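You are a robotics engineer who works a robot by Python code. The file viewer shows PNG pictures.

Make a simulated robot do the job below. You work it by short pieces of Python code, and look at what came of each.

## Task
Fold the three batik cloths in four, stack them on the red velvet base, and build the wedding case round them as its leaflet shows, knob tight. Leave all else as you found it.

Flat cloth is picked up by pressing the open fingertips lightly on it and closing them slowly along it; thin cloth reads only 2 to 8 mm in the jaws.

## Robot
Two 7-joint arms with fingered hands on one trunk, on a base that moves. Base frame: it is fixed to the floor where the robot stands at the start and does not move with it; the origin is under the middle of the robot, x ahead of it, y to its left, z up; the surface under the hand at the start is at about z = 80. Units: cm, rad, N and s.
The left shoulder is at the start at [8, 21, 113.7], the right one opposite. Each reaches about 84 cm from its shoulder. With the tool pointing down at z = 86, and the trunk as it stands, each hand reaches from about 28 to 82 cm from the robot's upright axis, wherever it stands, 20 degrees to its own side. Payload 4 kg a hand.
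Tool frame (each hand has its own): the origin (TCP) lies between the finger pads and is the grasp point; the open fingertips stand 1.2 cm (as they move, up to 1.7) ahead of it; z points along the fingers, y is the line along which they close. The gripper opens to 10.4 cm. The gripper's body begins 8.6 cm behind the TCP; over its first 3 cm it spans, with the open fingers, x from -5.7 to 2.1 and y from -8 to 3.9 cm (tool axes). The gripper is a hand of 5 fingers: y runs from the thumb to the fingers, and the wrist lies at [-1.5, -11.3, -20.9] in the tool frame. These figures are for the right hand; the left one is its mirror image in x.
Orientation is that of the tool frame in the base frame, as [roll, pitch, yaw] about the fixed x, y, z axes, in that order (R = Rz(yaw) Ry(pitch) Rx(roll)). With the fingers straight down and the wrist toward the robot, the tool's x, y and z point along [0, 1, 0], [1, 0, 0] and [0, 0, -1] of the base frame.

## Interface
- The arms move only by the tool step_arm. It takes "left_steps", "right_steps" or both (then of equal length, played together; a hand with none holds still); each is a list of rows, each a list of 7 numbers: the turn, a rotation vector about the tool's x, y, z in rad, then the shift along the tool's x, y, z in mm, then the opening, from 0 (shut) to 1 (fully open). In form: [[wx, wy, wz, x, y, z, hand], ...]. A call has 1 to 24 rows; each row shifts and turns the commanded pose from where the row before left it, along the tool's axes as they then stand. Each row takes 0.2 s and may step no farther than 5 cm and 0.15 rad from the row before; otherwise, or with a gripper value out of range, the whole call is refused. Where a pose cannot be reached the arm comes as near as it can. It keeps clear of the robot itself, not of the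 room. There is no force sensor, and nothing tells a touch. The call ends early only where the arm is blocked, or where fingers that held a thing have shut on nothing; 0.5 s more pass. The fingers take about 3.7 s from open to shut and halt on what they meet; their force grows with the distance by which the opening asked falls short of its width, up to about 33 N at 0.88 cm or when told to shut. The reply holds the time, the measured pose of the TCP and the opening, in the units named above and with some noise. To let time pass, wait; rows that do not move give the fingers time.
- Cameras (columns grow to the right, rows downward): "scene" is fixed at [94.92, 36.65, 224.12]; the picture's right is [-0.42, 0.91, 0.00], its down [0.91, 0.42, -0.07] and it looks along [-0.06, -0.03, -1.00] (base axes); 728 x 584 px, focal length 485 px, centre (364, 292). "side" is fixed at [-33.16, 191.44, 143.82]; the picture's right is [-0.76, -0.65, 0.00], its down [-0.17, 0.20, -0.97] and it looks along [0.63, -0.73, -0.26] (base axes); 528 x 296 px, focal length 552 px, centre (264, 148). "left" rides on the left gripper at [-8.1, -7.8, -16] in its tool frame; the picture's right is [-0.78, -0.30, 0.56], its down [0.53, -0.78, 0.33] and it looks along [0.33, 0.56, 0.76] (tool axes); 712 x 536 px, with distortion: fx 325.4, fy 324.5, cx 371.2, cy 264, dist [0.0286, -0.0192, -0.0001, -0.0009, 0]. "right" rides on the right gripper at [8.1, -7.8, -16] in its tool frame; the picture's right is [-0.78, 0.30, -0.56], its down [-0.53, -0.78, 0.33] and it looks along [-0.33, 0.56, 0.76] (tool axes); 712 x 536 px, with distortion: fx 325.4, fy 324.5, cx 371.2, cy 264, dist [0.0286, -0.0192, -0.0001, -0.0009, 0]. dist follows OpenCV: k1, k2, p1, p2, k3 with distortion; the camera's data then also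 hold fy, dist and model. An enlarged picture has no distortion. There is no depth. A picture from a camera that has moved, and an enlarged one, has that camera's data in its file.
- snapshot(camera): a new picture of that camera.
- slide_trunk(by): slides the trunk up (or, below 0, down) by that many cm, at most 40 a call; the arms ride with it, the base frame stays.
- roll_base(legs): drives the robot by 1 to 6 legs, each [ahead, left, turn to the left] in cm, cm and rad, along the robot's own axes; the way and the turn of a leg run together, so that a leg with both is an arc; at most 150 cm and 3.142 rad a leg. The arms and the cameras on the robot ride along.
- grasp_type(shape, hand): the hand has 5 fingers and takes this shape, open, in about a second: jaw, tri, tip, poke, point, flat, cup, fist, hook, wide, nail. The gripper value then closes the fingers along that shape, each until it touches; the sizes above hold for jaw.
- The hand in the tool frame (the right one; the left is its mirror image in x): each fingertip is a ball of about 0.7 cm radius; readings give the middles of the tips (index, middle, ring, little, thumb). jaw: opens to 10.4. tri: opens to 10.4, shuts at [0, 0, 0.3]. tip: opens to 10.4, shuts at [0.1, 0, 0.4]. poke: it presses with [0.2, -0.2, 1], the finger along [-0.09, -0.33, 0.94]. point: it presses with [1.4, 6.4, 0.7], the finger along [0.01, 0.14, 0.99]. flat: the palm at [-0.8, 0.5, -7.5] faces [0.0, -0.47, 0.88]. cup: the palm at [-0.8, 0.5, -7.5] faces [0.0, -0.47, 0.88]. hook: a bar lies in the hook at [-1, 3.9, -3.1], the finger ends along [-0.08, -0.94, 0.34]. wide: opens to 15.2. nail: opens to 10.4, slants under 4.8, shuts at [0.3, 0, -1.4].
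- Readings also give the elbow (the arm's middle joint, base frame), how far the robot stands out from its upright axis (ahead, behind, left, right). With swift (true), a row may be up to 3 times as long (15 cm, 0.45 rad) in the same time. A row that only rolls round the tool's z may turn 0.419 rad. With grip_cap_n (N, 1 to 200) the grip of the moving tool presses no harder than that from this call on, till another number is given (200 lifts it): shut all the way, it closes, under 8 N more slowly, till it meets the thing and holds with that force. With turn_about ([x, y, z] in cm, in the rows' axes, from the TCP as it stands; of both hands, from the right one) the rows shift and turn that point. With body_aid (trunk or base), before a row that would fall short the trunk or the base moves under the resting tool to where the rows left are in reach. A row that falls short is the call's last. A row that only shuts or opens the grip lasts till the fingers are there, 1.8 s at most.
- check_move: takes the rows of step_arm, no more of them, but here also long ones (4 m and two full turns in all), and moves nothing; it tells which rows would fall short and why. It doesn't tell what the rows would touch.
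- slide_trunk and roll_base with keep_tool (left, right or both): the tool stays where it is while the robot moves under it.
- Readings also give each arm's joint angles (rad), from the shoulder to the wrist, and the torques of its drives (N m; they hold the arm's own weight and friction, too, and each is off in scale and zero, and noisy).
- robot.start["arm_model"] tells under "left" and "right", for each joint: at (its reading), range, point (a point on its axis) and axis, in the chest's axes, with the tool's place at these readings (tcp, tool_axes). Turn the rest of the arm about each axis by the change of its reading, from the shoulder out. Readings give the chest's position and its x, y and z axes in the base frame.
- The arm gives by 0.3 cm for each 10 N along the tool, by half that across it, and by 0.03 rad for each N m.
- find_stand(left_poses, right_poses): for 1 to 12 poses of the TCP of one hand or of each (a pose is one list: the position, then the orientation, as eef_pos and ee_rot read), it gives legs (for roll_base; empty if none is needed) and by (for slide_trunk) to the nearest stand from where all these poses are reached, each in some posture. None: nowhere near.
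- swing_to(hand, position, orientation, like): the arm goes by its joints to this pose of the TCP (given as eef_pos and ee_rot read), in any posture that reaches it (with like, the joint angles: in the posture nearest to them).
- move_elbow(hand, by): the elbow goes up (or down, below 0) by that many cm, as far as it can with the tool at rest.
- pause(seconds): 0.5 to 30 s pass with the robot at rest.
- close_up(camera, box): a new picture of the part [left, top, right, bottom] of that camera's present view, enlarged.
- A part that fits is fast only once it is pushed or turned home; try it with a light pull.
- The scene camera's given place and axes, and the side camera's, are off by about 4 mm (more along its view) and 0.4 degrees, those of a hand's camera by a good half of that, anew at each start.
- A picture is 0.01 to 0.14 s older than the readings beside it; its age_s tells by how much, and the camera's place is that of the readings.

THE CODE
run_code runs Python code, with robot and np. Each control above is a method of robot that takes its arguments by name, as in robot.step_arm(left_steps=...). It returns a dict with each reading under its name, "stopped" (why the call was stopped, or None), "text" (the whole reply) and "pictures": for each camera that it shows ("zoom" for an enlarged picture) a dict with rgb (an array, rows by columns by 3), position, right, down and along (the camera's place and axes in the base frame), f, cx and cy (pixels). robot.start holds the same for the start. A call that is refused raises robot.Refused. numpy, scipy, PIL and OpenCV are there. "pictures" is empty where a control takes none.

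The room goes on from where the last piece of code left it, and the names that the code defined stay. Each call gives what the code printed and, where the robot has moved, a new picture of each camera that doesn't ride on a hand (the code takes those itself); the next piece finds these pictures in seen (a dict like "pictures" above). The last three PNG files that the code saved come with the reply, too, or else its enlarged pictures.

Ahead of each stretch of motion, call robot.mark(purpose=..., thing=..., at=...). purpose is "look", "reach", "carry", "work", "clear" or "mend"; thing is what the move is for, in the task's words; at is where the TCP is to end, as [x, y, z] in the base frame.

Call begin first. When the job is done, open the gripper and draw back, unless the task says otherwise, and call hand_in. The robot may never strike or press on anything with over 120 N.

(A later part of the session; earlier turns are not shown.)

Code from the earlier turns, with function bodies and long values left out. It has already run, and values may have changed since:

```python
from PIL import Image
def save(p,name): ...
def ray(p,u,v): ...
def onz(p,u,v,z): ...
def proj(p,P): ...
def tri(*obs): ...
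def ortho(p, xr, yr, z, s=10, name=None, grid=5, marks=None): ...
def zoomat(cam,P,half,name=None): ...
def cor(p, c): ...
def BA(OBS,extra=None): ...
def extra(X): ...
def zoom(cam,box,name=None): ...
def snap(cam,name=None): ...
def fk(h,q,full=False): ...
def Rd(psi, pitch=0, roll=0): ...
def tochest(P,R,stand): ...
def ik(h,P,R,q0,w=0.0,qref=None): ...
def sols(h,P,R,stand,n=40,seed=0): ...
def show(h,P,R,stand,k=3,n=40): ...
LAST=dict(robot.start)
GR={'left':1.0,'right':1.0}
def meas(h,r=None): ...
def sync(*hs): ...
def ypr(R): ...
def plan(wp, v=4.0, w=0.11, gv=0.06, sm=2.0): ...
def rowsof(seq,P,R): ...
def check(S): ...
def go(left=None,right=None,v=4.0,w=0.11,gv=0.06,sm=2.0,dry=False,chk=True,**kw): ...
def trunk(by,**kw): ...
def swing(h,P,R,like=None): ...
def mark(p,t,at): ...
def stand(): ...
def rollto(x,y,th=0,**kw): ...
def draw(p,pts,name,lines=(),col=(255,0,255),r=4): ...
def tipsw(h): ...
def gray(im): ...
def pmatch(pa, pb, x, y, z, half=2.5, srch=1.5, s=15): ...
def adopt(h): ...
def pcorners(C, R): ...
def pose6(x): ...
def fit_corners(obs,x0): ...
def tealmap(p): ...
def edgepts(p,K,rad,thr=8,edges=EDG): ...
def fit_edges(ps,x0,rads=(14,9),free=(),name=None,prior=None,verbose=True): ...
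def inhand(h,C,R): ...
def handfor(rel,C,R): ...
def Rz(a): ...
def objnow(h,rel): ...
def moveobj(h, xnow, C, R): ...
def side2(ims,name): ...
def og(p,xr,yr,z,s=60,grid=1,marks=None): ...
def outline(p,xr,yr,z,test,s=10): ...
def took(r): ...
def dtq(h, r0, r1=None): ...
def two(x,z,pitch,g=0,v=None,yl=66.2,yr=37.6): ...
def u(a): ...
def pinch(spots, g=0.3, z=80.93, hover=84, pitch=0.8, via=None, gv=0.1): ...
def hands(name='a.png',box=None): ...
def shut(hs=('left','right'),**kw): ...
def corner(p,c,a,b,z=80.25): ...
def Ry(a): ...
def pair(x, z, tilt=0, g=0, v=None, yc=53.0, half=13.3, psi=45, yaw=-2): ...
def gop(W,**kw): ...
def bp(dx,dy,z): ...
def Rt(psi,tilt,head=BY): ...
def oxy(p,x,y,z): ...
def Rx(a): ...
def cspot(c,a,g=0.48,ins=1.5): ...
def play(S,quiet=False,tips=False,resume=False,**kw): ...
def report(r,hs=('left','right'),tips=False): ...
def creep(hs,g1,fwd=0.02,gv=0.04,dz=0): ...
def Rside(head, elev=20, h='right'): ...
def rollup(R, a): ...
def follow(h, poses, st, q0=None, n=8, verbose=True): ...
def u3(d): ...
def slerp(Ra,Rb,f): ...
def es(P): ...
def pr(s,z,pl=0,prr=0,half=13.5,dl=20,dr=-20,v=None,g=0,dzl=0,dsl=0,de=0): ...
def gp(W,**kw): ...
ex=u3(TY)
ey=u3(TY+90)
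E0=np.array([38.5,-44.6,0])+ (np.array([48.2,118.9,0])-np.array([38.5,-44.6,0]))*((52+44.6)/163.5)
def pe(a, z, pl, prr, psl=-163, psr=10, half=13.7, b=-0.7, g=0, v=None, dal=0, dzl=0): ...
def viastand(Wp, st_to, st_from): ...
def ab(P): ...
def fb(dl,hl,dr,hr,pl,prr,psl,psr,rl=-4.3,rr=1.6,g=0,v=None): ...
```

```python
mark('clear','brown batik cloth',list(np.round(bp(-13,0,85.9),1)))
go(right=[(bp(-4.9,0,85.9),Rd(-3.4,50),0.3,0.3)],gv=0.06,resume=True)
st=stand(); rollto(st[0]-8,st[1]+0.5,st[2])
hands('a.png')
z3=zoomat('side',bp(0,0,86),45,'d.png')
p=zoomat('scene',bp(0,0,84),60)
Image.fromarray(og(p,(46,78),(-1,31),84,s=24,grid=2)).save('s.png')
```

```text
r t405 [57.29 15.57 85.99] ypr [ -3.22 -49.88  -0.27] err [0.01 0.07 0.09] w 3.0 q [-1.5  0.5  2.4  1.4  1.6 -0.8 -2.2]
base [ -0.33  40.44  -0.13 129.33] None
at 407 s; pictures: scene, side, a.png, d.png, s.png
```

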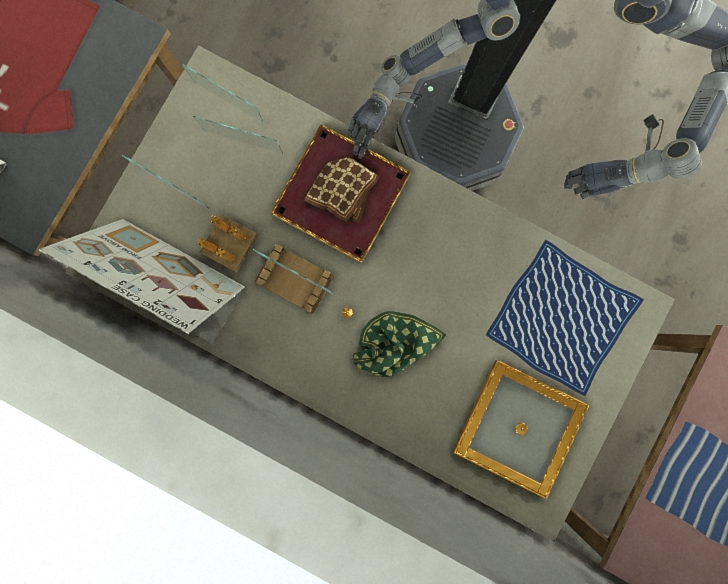

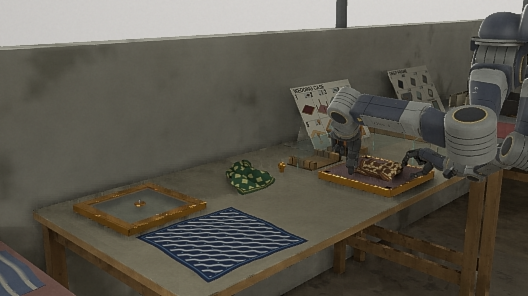

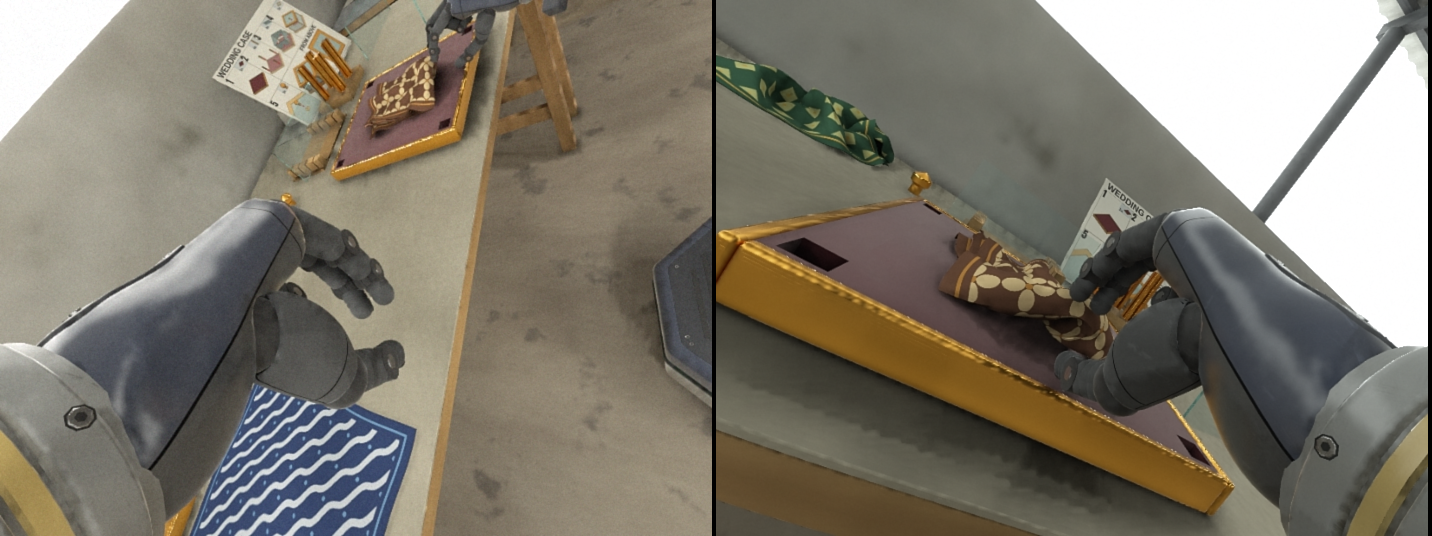

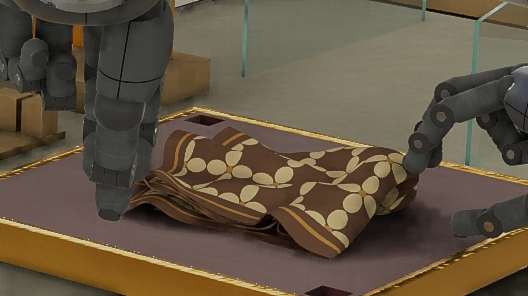

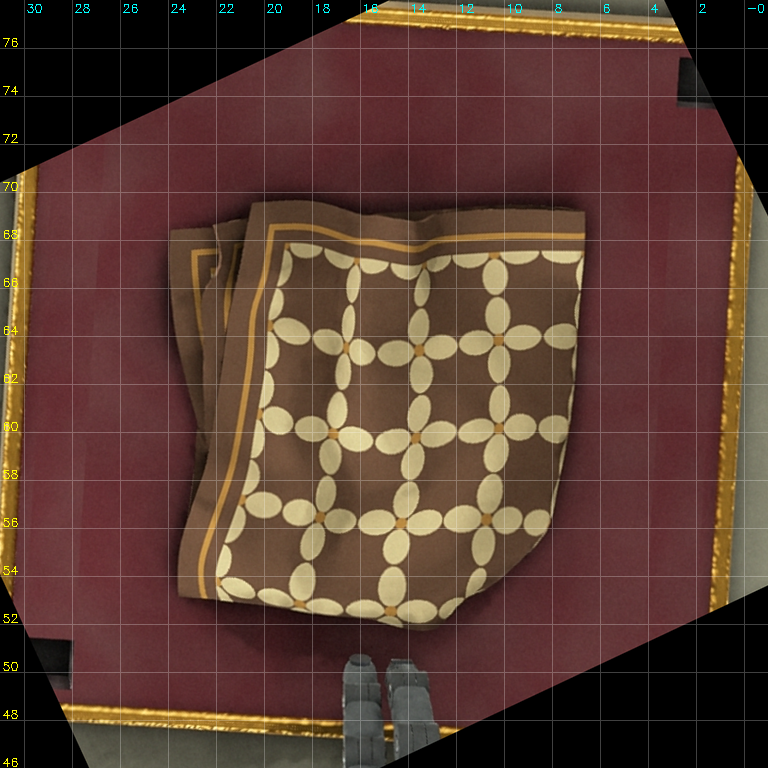

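```python
zr=zoom('right',[210,200,430,380],'r.png')
zl=zoom('left',[350,30,490,150],'l.png')
z3=zoomat('side',bp(0,0,86),30,'d.png')
for z_ in (84,86,88): print(z_,np.round(proj(zr,np.array([53.,14.5,z_]))),np.round(proj(z3,np.array([53.,14.5,z_]))))
```

```text
84 [445. 403.] [469. 232.]
86 [493. 337.] [472. 186.]
88 [542. 269.] [475. 139.]
at 407 s; pictures: r.png, l.png, d.png
```

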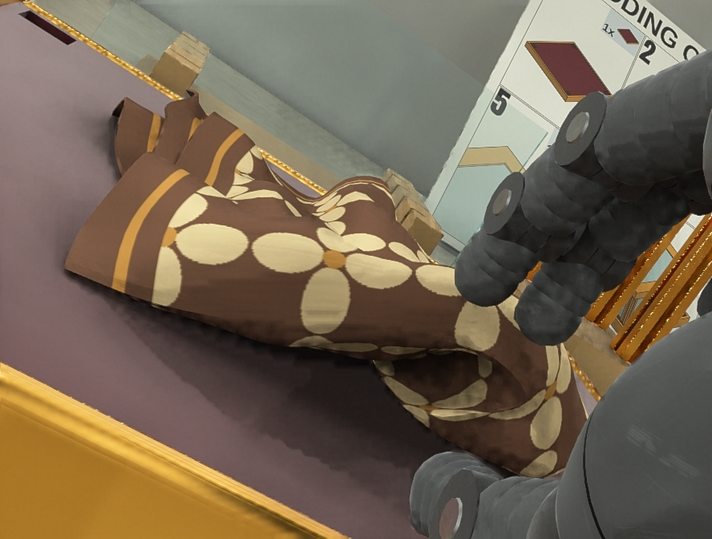

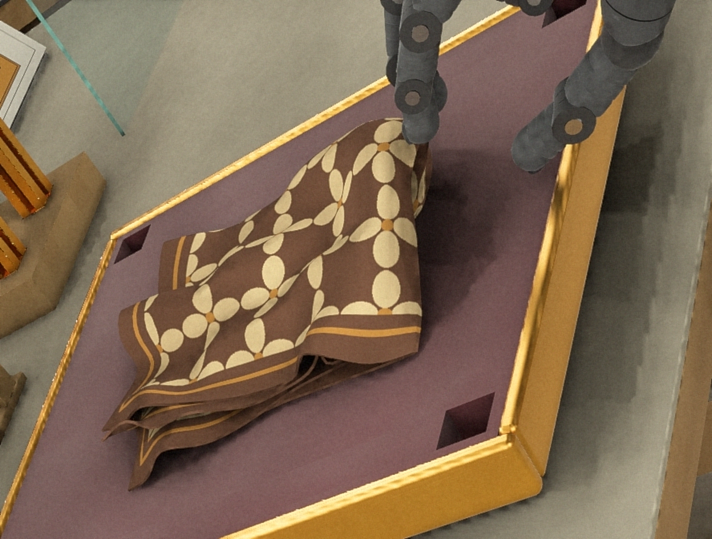

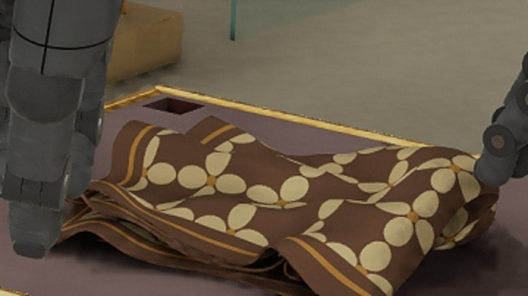

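```python
mark('work','brown batik cloth',[55,13.5,84.9])
go(right=[(np.array([50,15.3,91.5]),Rd(-3.4,28),0.2,2.0),(np.array([55,13.3,91]),Rd(-3.4,5),0.14,2.0),(np.array([55.2,13.3,84.7]),Rd(-3.4,3),0.14,1.0)],resume=True)
z3=zoomat('side',bp(0,0,86),36,'d.png')
zl=zoom('left',[350,30,490,150],'l.png')
zr=snap('right','r.png')
```

```text
r t411 [55.27 13.31 84.81] ypr [-3.3  -3.01 -0.17] err [0.07 0.01 0.11] w 1.28 q [-0.7  0.7  1.6  1.4 -0.2 -1.  -0.9]
at 411 s; pictures: scene, side, d.png, l.png, r.png
```

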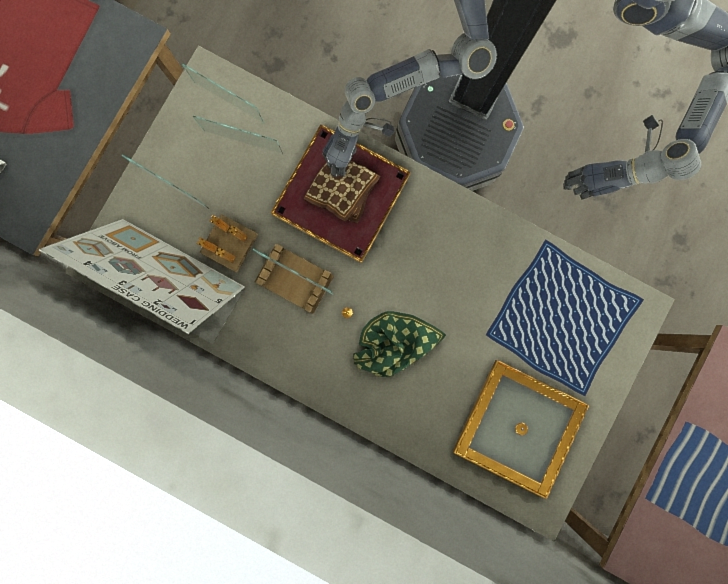

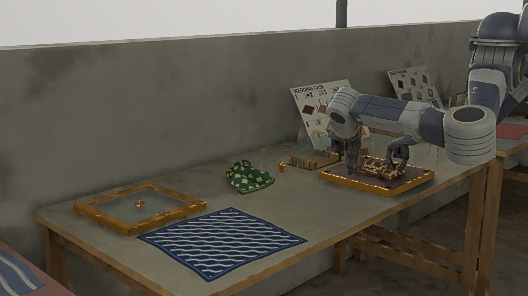

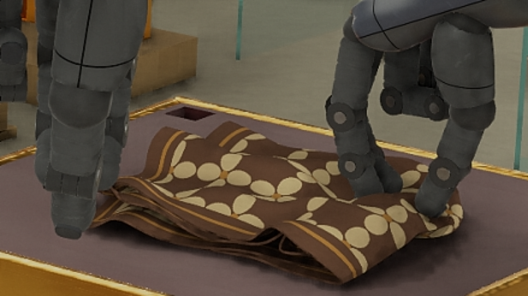

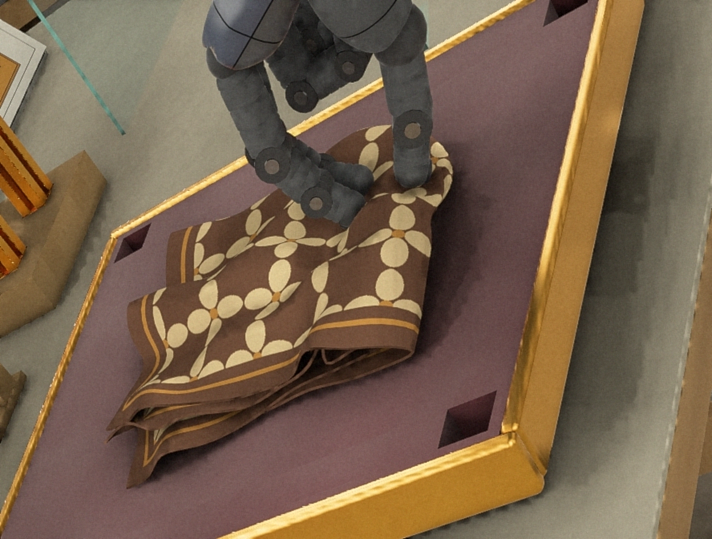

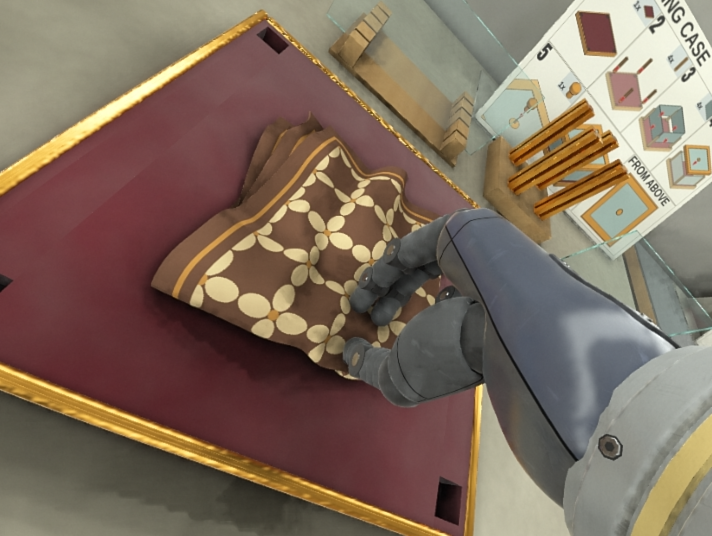

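```python
mark('clear','brown batik cloth',[52,16,100])
go(right=[(np.array([55.2,13.3,88]),Rd(-3.4,3),0.2,1.5),(np.array([52,16,100]),Rd(10,5),0.3,3)],resume=True)
z3=zoomat('side',bp(0,0,86),36,'d.png')
zl=zoom('left',[350,30,490,150],'l.png')
p=zoomat('scene',bp(0,0,84),70)
Image.fromarray(og(p,(46,78),(-1,31),84,s=24,grid=2)).save('s.png')
```

```text
r t413 [52.05 15.94 99.95] ypr [10.2  -4.9   0.12] err [ 0.05 -0.06 -0.05] w 3.08 q [-0.7  0.9  1.4  1.8 -0.3 -1.5 -1.1]
at 413 s; pictures: scene, side, d.png, l.png, s.png
```

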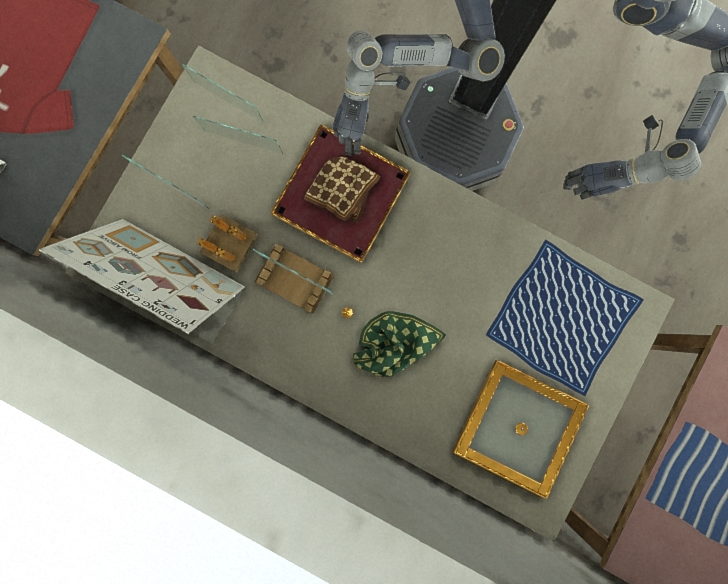

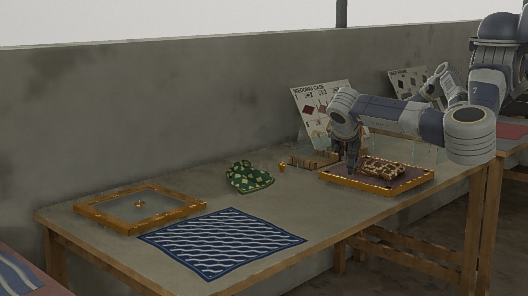

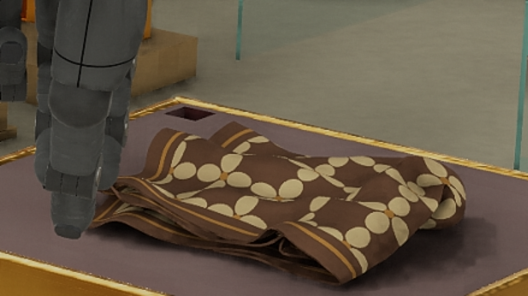

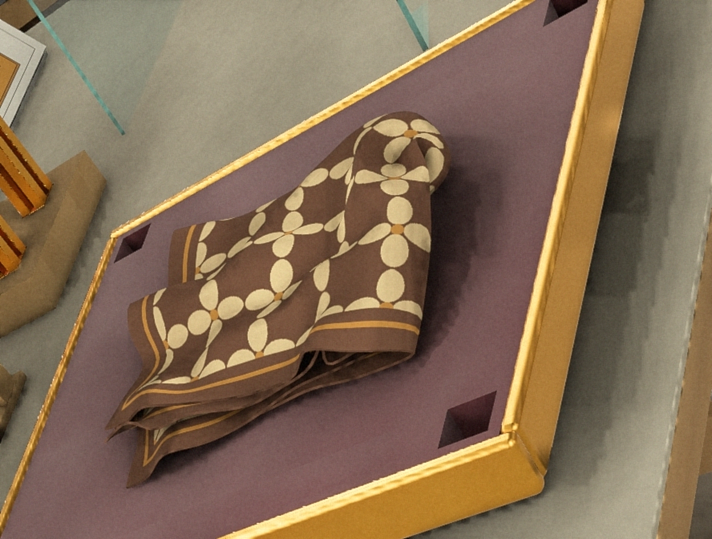

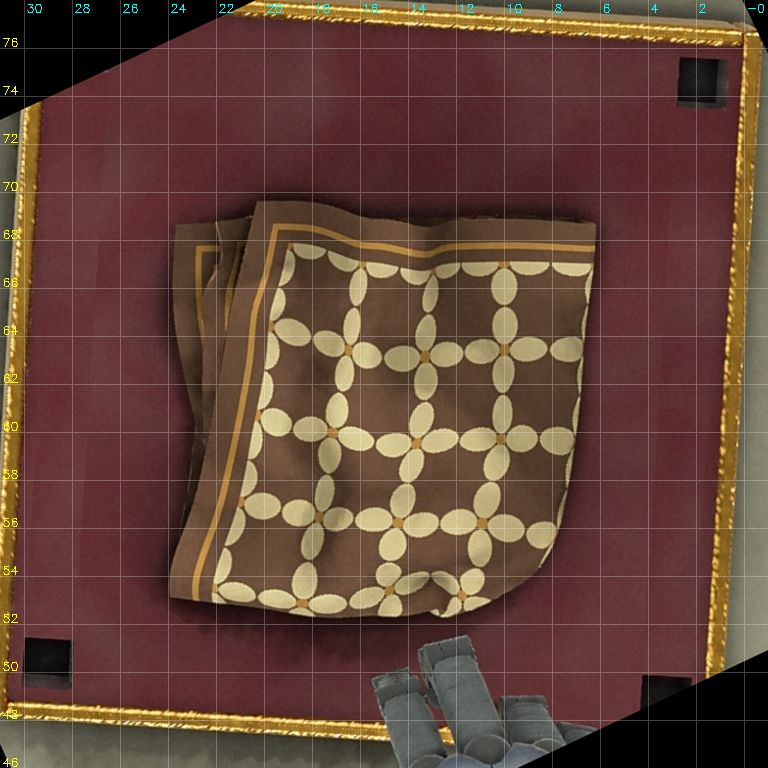

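```python
p=zoomat('scene',np.array([66,95,80.]),120)
Image.fromarray(og(p,(40,92),(66,122),80.2,s=17,grid=2)).save('s.png')
for c_ in [(48.5,77.0),(52.2,110.4),(86.3,106.3),(82.2,72.0)]: print(ab(np.array([*c_,80.1])))
s_=snap('scene'); print([np.round(onz(s_,718,328,z_),1) for z_ in (70,80)],[np.round(onz(s_,655,342,z_),1) for z_ in (0,40)])
def pt(a,b,z): return E0+a*ex+b*ey+[0,0,z]
stB=(3,94,-3.4,124)
for h,b_ in (('left',55),('right',28)):
    print(h); 
    for s_ in sols(h,pt(15,b_,90),Rd(-3.4,25),stB)[:40:5]: print('  ',np.round(s_[0],2),np.round(s_[1],2),np.round(s_[2]))
```

```text
[ 2.8 25.2 80.1]
[ 4.5 58.8 80.1]
[38.8 56.7 80.1]
[36.7 22.2 80.1]
[array([ 47.8, 141.1,  70. ]), array([ 50.9, 134.4,  80. ])] [array([ 44.8, 164.2,   0. ]), array([ 53.8, 141.5,  40. ])]
left
   0.9 [-0.94  0.29  0.99  1.66 -0.14 -0.74 -0.12] [ 11.  14. -29.]
   0.9 [-0.44  0.19  0.36  1.66 -0.16 -0.76  0.1 ] [ 11.  19. -30.]
   0.9 [ 0.91  0.53 -1.44  1.66 -0.17 -0.85  0.81] [ 15.  34. -26.]
   0.68 [-1.18  0.59  1.5   1.66 -0.07 -0.71 -0.6 ] [ 12.   5. -25.]
right
   0.93 [ 0.76  0.53 -1.39  1.63 -0.25 -0.92  0.91] [ 17. -33. -26.]
   0.93 [-0.46  0.21  0.25  1.63 -0.3  -0.78  0.28] [ 11. -19. -30.]
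   0.93 [-0.88  0.26  0.77  1.63 -0.3  -0.75  0.12] [ 11. -15. -29.]
   0.6 [-1.27  0.74  1.61  1.63 -0.16 -0.62 -0.67] [ 12.  -1. -22.]
at 413 s; pictures: s.png
```

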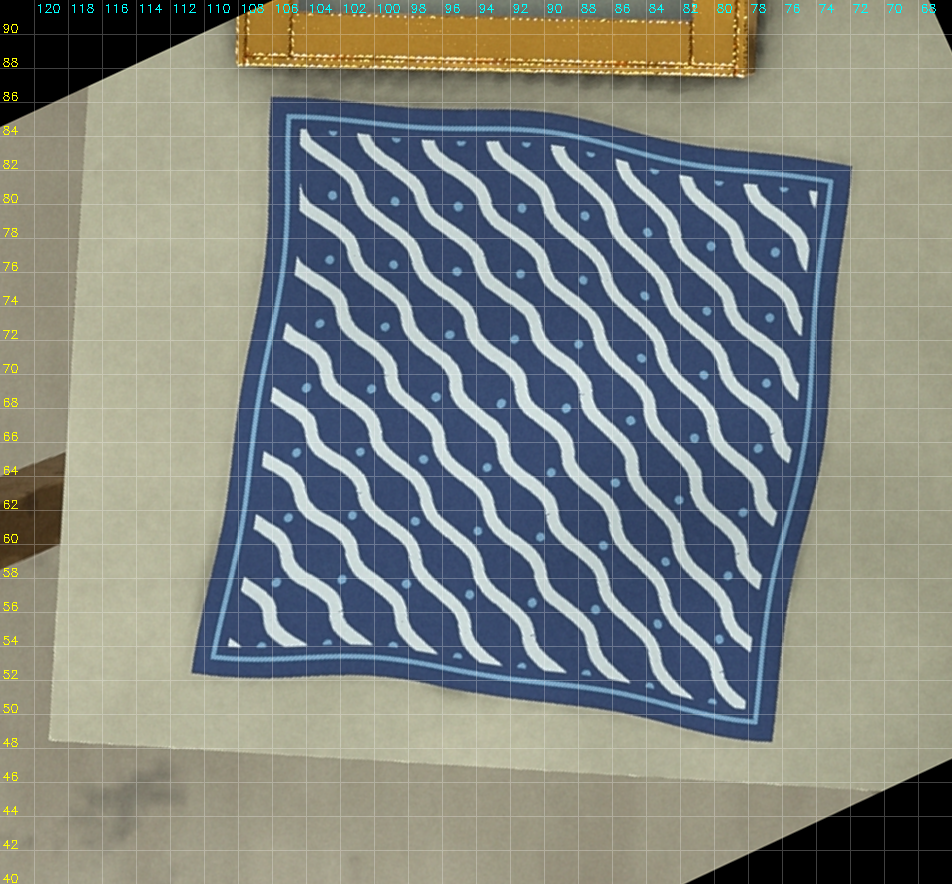

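```python
mark('reach','blue batik cloth',list(np.round(pt(13,29,81.1),1)))
rollto(3,94,-3.4)
trunk(-5)
print(stand())
swing('right',pt(13.0,28.5,91),Rd(-3.4,25),[0.4,0.35,-0.8,1.63,-0.3,-0.85,0.6])
swing('left',pt(14.8,54.5,91),Rd(-3.4,25),[0.5,0.35,-0.8,1.66,-0.17,-0.8,0.5])
print(LAST['left_elbow'],LAST['right_elbow'],GR)
hands('a.png')
```

```text
base [  2.78  94.8   -2.97 129.26] None
chest [3.05, 94.72, 124.23] None
(2.75, 94.72, np.float64(-2.9808651687792755), 124.23)
r t423 [58.97 79.68 91.02] ypr [ -3.37 -24.79   0.  ] err [0.06 0.01 0.02] w 3.08 q [ 0.5  0.2 -0.9  1.7 -0.3 -0.9  0.5]
l t427 [ 62.29 105.51  91.01] ypr [ -3.31 -24.9    0.13] err [ 0.03 -0.01  0.01] w 2.0 q [ 0.5  0.3 -0.8  1.7 -0.2 -0.8  0.5]
[17.3, 119.6, 95.0] [13.3, 69.1, 94.7] {'left': 0.2, 'right': 0.29999999999999993}
at 427 s; pictures: scene, side, a.png
```

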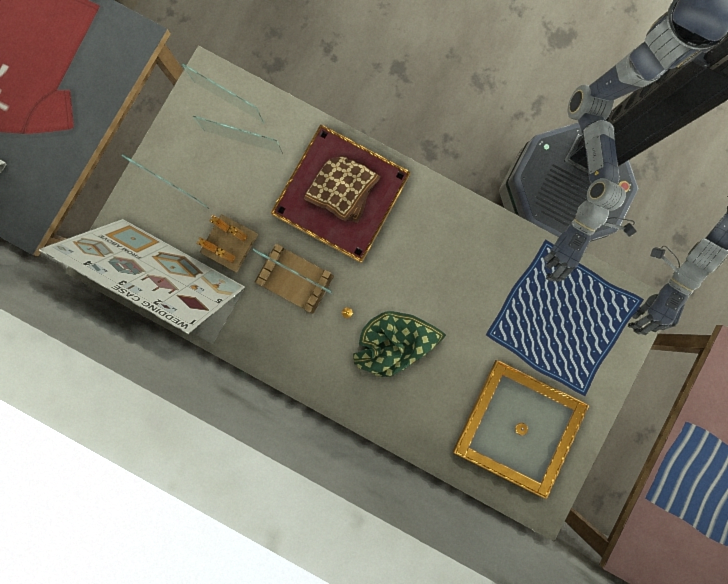

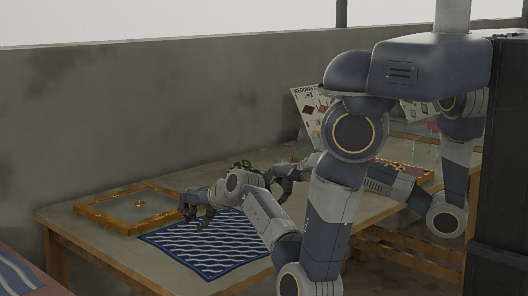

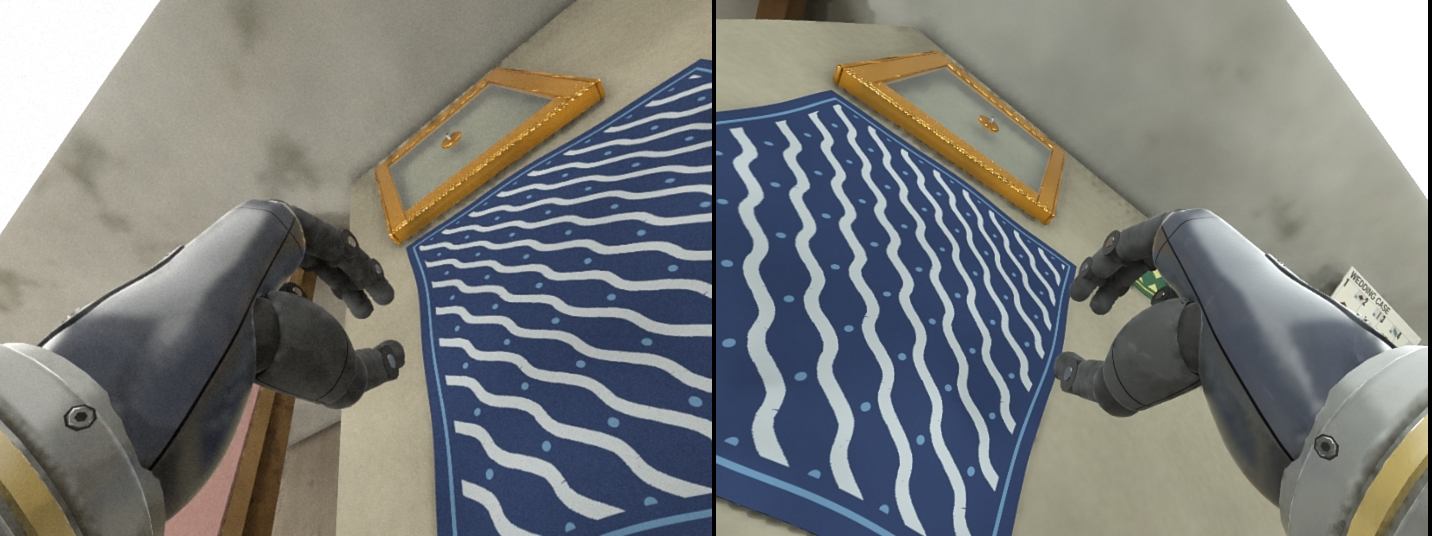

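```python
R25=Rd(-3.4,25)
go(left=[(pt(14.8,54.5,83.2),R25,0.3,2.5),(pt(14.8,54.5,81.98),R25,0.3,0.5)],right=[(pt(13,28.5,83.2),R25,0.3,2.5),(pt(13,28.5,81.98),R25,0.3,0.5)],tips=True)
mark('work','blue batik cloth',list(np.round(pt(5.2,28.5,82),1)))
go(left=[(pt(5.2,53.9,81.98),R25,0.3,1.2)],right=[(pt(5.1,27.9,81.98),R25,0.3,1.2)])
mark('reach','blue batik cloth',list(np.round(pt(-2.5,26,80.2),1)))
R55=Rd(-3.4,55)
go(left=[(pt(4.6,54,85),Rd(-3.4,28),0.3,1.5),(pt(-9,56,85),Rd(-3.4,50),0.35,2.5)],right=[(pt(4.5,27.8,85),Rd(-3.4,28),0.3,1.5),(pt(-9,26.5,85),Rd(-3.4,50),0.35,2.5)])
hands('a.png')
p=zoomat('scene',np.array([60,93,80.]),120)
Image.fromarray(og(p,(34,86),(66,122),80.2,s=17,grid=2)).save('s.png')
z3=zoomat('side',pt(0,42,80),90,'d.png')
```

```text
l t429 [ 62.23 105.52  82.17] ypr [ -3.31 -24.9    0.13] err [-0.03 -0.    0.19] w 3.08 q [ 0.5  0.2 -0.8  1.4 -0.3 -0.6  0.6]
   tips [-0.91, 2.12, 0.45] [0.83, 2.17, 0.43] [0.0, -2.29, 0.28]
r t429 [58.9  79.6  82.18] ypr [ -3.37 -24.79   0.  ] err [-0.01 -0.07  0.2 ] w 3.16 q [ 0.5  0.1 -0.8  1.5 -0.5 -0.6  0.6]
   tips [0.87, 2.18, 0.36] [-0.87, 2.32, 0.41] [0.03, -2.19, 0.16]
l t432 [ 52.72 105.5   82.22] ypr [ -3.31 -25.13   0.13] err [0.08 0.01 0.24] w 3.08 q [ 0.6 -0.2 -0.7  1.7 -0.3 -0.5  0.2]
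r t432 [51.06 79.45 82.28] ypr [ -3.43 -25.01  -0.  ] err [ 0.07 -0.1   0.3 ] w 3.28 q [ 0.6 -0.2 -0.7  1.7 -0.4 -0.5  0.3]
l t435 [ 38.6  108.34  84.95] ypr [ -3.29 -49.88  -0.18] err [ 0.01 -0.1  -0.05] w 3.48 q [ 0.2 -0.8 -0.2  1.8 -0.2  0.5  0. ]
r t435 [36.84 78.98 85.  ] ypr [ -3.11 -50.    -0.27] err [ 0.01 -0.01  0.  ] w 3.6 q [ 0.3 -0.8 -0.2  1.8 -0.2  0.6  0. ]
at 435 s; pictures: scene, side, a.png, s.png, d.png
```

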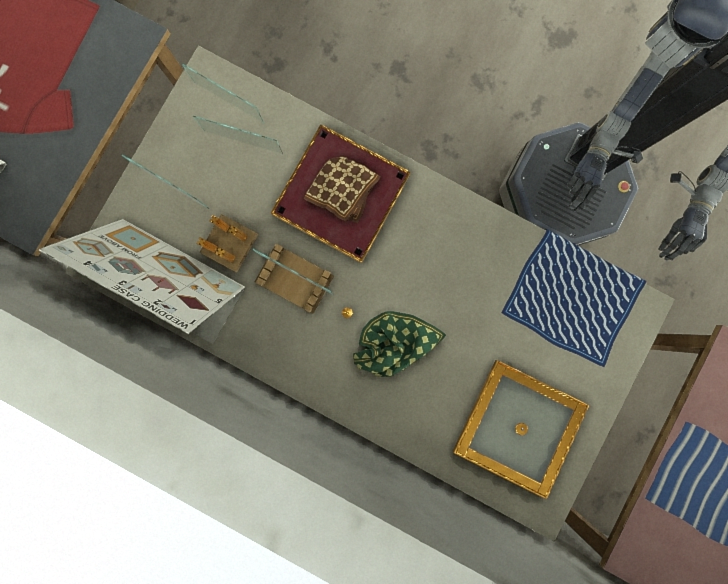

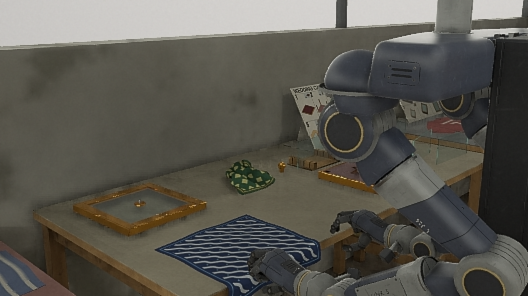

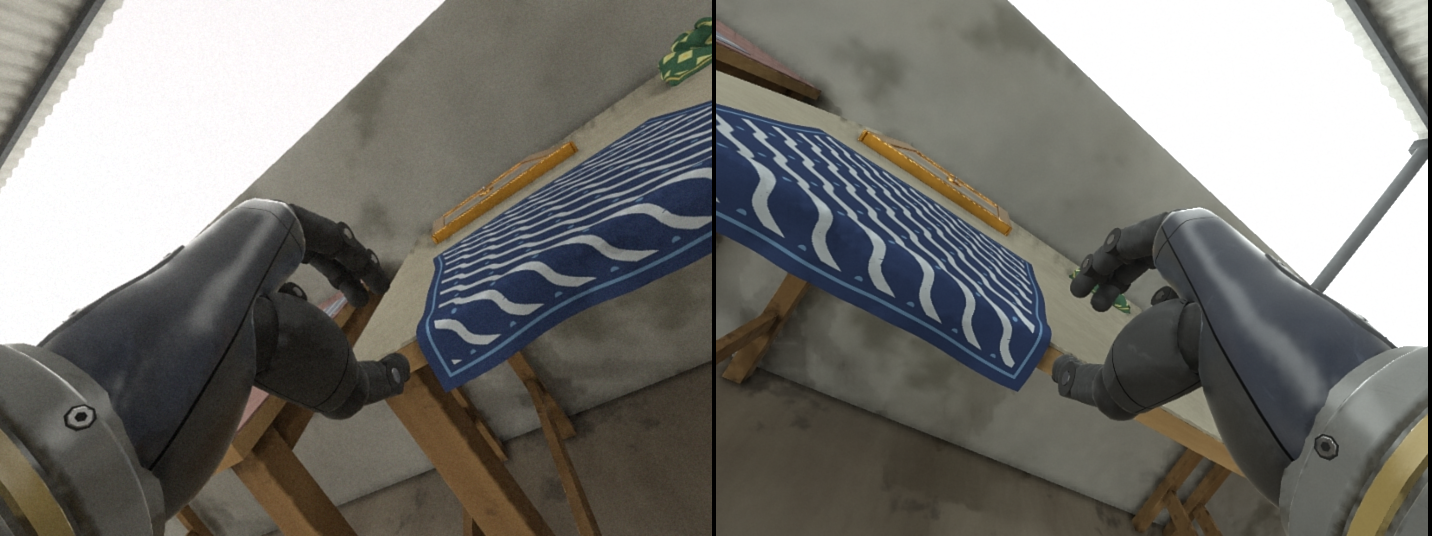

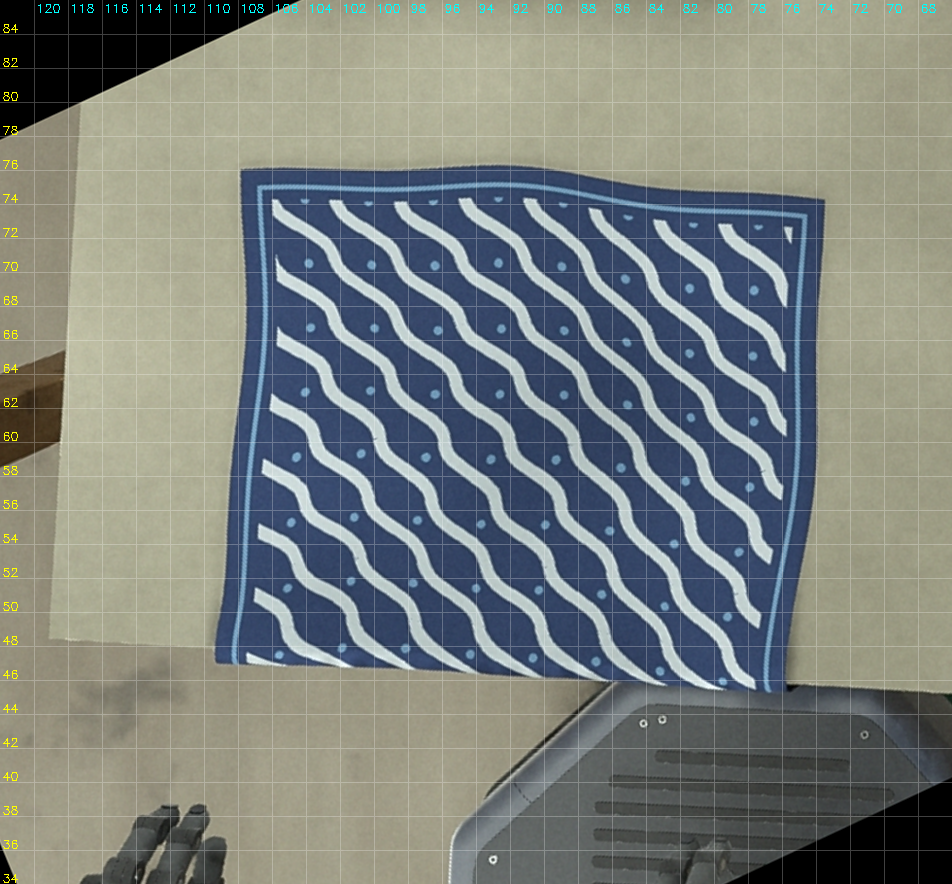

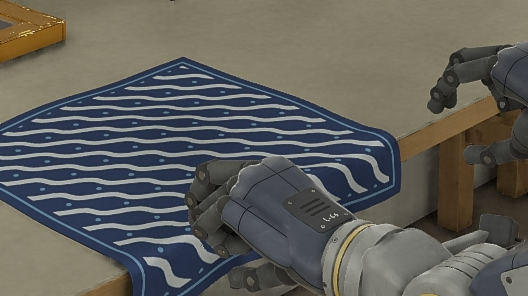

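```python
zl=zoom('left',[390,290,530,410],'l.png'); zr=zoom('right',[230,300,370,410],'r.png')
z3=zoomat('side',pt(-2,26,78),22,'d.png')
sc=zoomat('scene',pt(-1,42,79),75)
print(LAST['left_elbow'],LAST['right_elbow'])
```

```text
[-10.7, 112.3, 104.6] [-12.2, 81.0, 105.3]
at 435 s; pictures: l.png, r.png, d.png
```

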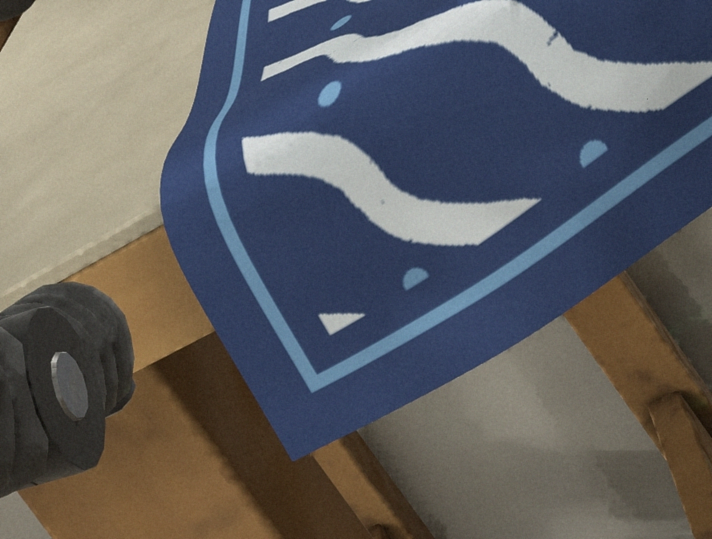

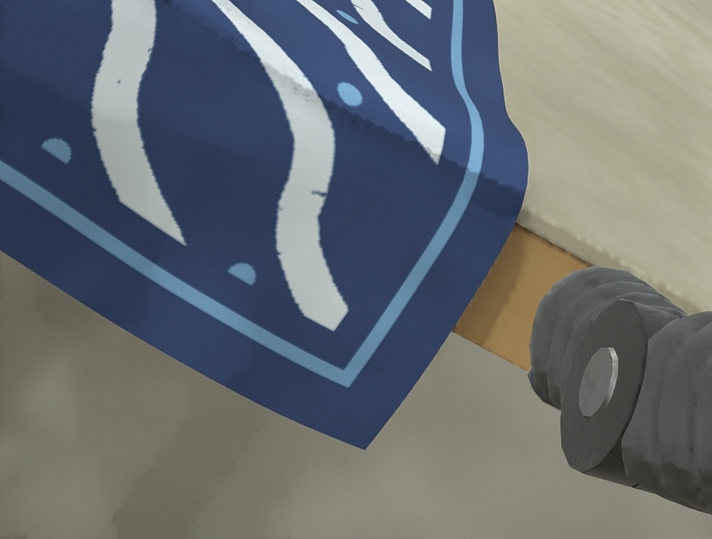

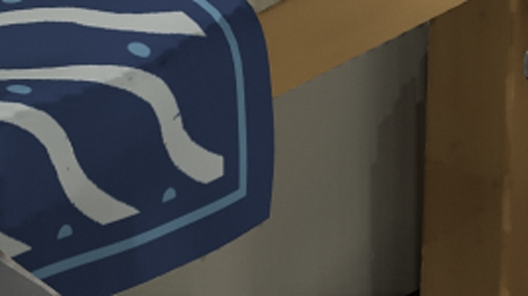

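```python
cR=tri((zr,366,449),(z3,269,217)); print(ab(cR[0]),cR[1])
def ona(p,u_,v_,a0):
    o=np.array(p['position']); d=onz(p,u_,v_,o[2]-10)-o if True else None
    d=ray(p,u_,v_); d=d[1] if isinstance(d,tuple) else d
    t_=(a0-(o-E0)@ex)/(d@ex); return o+t_*d
for a0 in (-1,-2,-3): print(a0,ab(ona(zl,295,461,a0)),ab(ona(zr,366,449,a0)))
print('edge top/bottom',ab(ona(zr,520,222,0)),ab(ona(zr,452,331,0)),ab(ona(zl,160,226,0)),ab(ona(zl,213,330,0)))
z4=zoomat('side',pt(-2,59,78),22,'d.png'); print(np.round(proj(z4,ona(zl,295,461,-2))))
```

```text
[-0.4 23.5 74.8] [0.04, 0.04]
-1 [-1.  58.1 74.7] [-1.  23.8 75.2]
-2 [-2.  57.7 75.2] [-2.  24.2 75.8]
-3 [-3.  57.3 75.8] [-3.  24.6 76.3]
edge top/bottom [-0.  23.5 79.8] [ 0.  23.3 77.4] [-0.  58.  79.6] [-0.  58.3 77.3]
[314. 457.]
at 435 s; pictures: d.png
```

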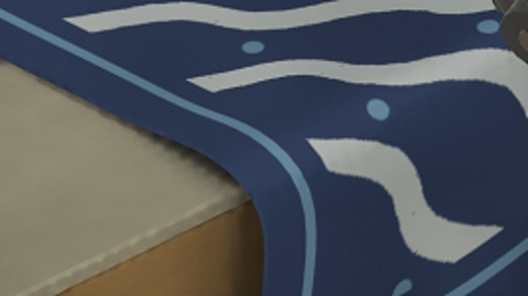

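```python
def th(a,z,pitch,g,v=None,bl=55.9,br=25.7):
    # poses that put the thumb tip centre at (a,z)
    R_=Rd(-3.4,pitch); tt=np.array([0,-(0.72+5.2*g),0.28])
    exx=(g,) if v is None else (g,v)
    return (pt(a,bl,z)-R_@tt,R_)+exx,(pt(a,br,z)-R_@tt,R_)+exx
def tc(a,z,pitch,g=0,v=None,bl=55.9,br=25.7,dal=0,yl=0,yr=0):
    exx=(g,) if v is None else (g,v)
    return (pt(a+dal,bl,z),Rd(-3.4+yl,pitch))+exx,(pt(a,br,z),Rd(-3.4+yr,pitch))+exx
for stB in [(-9,95.4,-3,112),(-6,95.4,-3,115)]:
  print(stB)
  for i,h in enumerate(('left','right')):
    o=follow(h,[p_[i][:2] for p_ in [th(-5,73.3,88,.66),th(1.9,73.3,88,.66),tc(-2.5,80,80),tc(0,85,55),tc(6,91,10)]],stB)
    o=follow(h,[p_[i][:2] for p_ in [tc(12,88,-35),tc(26.5,83.3,-42),tc(32,83.3,-42)]],(24,93.5,-3,stB[3]+4),q0=o[-1][0])
```

```text
(-9, 95.4, -3, 112)
l [ 42.4 108.1  77.5] err 0.00 margin 0.79 (j6) [ 0.3 -0.1 -0.4  1.   0.1  1.2 -0.1]
l [ 49.3 107.7  77.5] err 0.00 margin 0.78 (j6) [ 0.2  0.2 -0.5  0.8  0.3  1.2 -0.2]
l [ 45.1 107.9  80. ] err 0.00 margin 1.03 (j2) [ 0.4 -0.1 -0.4  1.3  0.1  0.9 -0.1]
l [ 47.6 107.8  85. ] err 0.00 margin 0.78 (j4) [ 1.  -0.2 -1.   1.8  0.3 -0.1 -0.5]
l [ 53.6 107.4  91. ] err 16.86 margin 0.00 (j1) [ 1.9 -1.2 -1.8  1.7 -0.7 -1.2 -0.8]
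l [ 59.5 107.1  88. ] err 3.43 margin 0.00 (j1) [ 1.9 -1.2 -1.7  2.  -1.2 -1.8 -0.8]
l [ 74.  106.2  83.3] err 17.89 margin 0.00 (j1) [ 1.9 -1.2 -1.7  1.4 -1.2 -1.6 -0.6]
l [ 79.5 105.9  83.3] err 23.48 margin 0.00 (j1) [ 1.9 -1.2 -1.7  1.2 -1.3 -1.6 -0.6]
r [40.6 78.  77.5] err 0.00 margin 0.78 (j6) [ 0.5 -0.1 -0.6  1.   0.1  1.2 -0.1]
r [47.5 77.5 77.5] err 0.00 margin 0.76 (j6) [ 0.4  0.2 -0.7  0.8  0.4  1.2 -0.2]
r [43.3 77.8 80. ] err 0.00 margin 1.01 (j2) [ 0.5 -0.1 -0.6  1.3  0.   0.9 -0.1]
r [45.8 77.7 85. ] err 0.00 margin 0.78 (j4) [ 1.  -0.2 -1.   1.8  0.2 -0.1 -0.4]
r [51.8 77.3 91. ] err 16.32 margin 0.00 (j1) [ 1.9 -1.2 -1.8  1.7 -0.7 -1.2 -0.7]
r [57.7 76.9 88. ] err 3.04 margin 0.00 (j1) [ 1.9 -1.2 -1.7  2.  -1.2 -1.8 -0.7]
r [72.2 76.1 83.3] err 17.66 margin 0.00 (j1) [ 1.9 -1.2 -1.7  1.4 -1.2 -1.6 -0.6]
r [77.7 75.7 83.3] err 23.28 margin 0.00 (j1) [ 1.9 -1.2 -1.7  1.2 -1.3 -1.6 -0.6]
(-6, 95.4, -3, 115)
l [ 42.4 108.1  77.5] err 0.00 margin 0.66 (j6) [ 0.3 -0.1 -0.4  0.9  0.1  1.3 -0.1]
l [ 49.3 107.7  77.5] err 0.00 margin 0.66 (j6) [ 0.2  0.1 -0.5  0.7  0.3  1.3 -0.2]
l [ 45.1 107.9  80. ] err 0.00 margin 0.97 (j2) [ 0.4 -0.2 -0.4  1.2  0.   1.  -0.1]
l [ 47.6 107.8  85. ] err 0.00 margin 0.79 (j4) [ 0.5 -0.3 -0.6  1.8  0.1  0.1 -0.2]
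l [ 53.6 107.4  91. ] err 12.80 margin 0.00 (j1) [ 1.9 -1.2 -1.7  1.8 -0.7 -1.1 -0.8]
l [ 59.5 107.1  88. ] err 3.09 margin 0.00 (j1) [ 1.9 -1.1 -1.6  1.9 -1.1 -1.7 -0.8]
l [ 74.  106.2  83.3] err 18.55 margin 0.00 (j1) [ 1.9 -1.2 -1.6  1.3 -1.2 -1.6 -0.6]
l [ 79.5 105.9  83.3] err 24.19 margin 0.00 (j1) [ 1.9 -1.2 -1.6  1.2 -1.3 -1.6 -0.6]
r [40.6 78.  77.5] err 0.00 margin 0.66 (j6) [ 0.5 -0.1 -0.6  0.9  0.   1.4 -0.1]
r [47.5 77.5 77.5] err 0.00 margin 0.65 (j6) [ 0.3  0.1 -0.7  0.7  0.4  1.4 -0.2]
r [43.3 77.8 80. ] err 0.00 margin 0.95 (j2) [ 0.5 -0.2 -0.5  1.2 -0.   1.  -0.1]
r [45.8 77.7 85. ] err 0.00 margin 0.79 (j4) [ 0.6 -0.3 -0.6  1.8 -0.1  0.1 -0.1]
r [51.8 77.3 91. ] err 0.00 margin 0.60 (j6) [ 0.6  0.8 -1.   1.7  0.3 -1.4  0.6]
r [57.7 76.9 88. ] err 0.00 margin 0.00 (j6) [ 0.8  0.8 -1.3  1.9  0.8 -2.   0.8]
r [72.2 76.1 83.3] err 0.00 margin 0.27 (j6) [ 0.4  1.  -1.1  1.1  0.9 -1.7  0.5]
r [77.7 75.7 83.3] err 0.00 margin 0.36 (j6) [ 0.3  1.1 -1.1  0.8  1.  -1.6  0.4]
at 435 s; pictures: none, as the robot has not moved
```

```python
rollto(-15,95.8,-3.2)
trunk(-13)
print(stand(),ab(meas('left')[0]),ab(meas('right')[0]))
W=[th(-6,73.3,88,.66,v=2.5)]
for i,h in enumerate(('left','right')): follow(h,[p_[i][:2] for p_ in W],stand())
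gp(W,gv=0.055)
print(LAST['left_elbow'],LAST['right_elbow'])
print([ab(t_) for t_ in tipsw('left')[[0,1,4]]],[ab(t_) for t_ in tipsw('right')[[0,1,4]]])
hands('a.png')
zl2=zoom('left',[330,190,530,410],'l.png'); zr2=zoom('right',[230,190,430,410],'r.png')
```

```text
base [-15.07  95.77  -2.97 124.27] None
chest [-14.68, 95.78, 111.23] None
(-14.98, 95.78, np.float64(-2.9748456779378625), 111.23) [-26.5  56.1  72.1] [-26.5  26.6  72. ]
l [ 41.4 108.2  77.5] err 0.00 margin 0.82 (j6) [ 0.3  0.1 -0.5  0.9  0.2  1.2 -0.2]
r [39.6 78.  77.5] err 0.00 margin 0.81 (j6) [ 0.5  0.1 -0.8  0.9  0.3  1.2 -0.2]
l t443 [ 41.51 108.2   77.34] ypr [ -7.91 -87.8    4.49] err [ 0.07  0.03 -0.12] w 6.96 q [ 0.3  0.1 -0.5  0.9  0.2  1.2 -0.2]
r t443 [39.62 78.04 77.41] ypr [  1.68 -88.09  -5.16] err [-0.02  0.02 -0.05] w 6.6 q [ 0.4  0.1 -0.7  1.   0.3  1.2 -0.2]
[-5.5, 117.3, 81.2] [-7.8, 72.9, 81.2]
[array([-5.5, 55. , 81.4]), array([-5.5, 56.8, 81.4]), array([-5.9, 56. , 73.2])] [array([-5.6, 26.7, 81.5]), array([-5.7, 25. , 81.5]), array([-6. , 25.6, 73.1])]
at 443 s; pictures: scene, side, a.png, l.png, r.png
```

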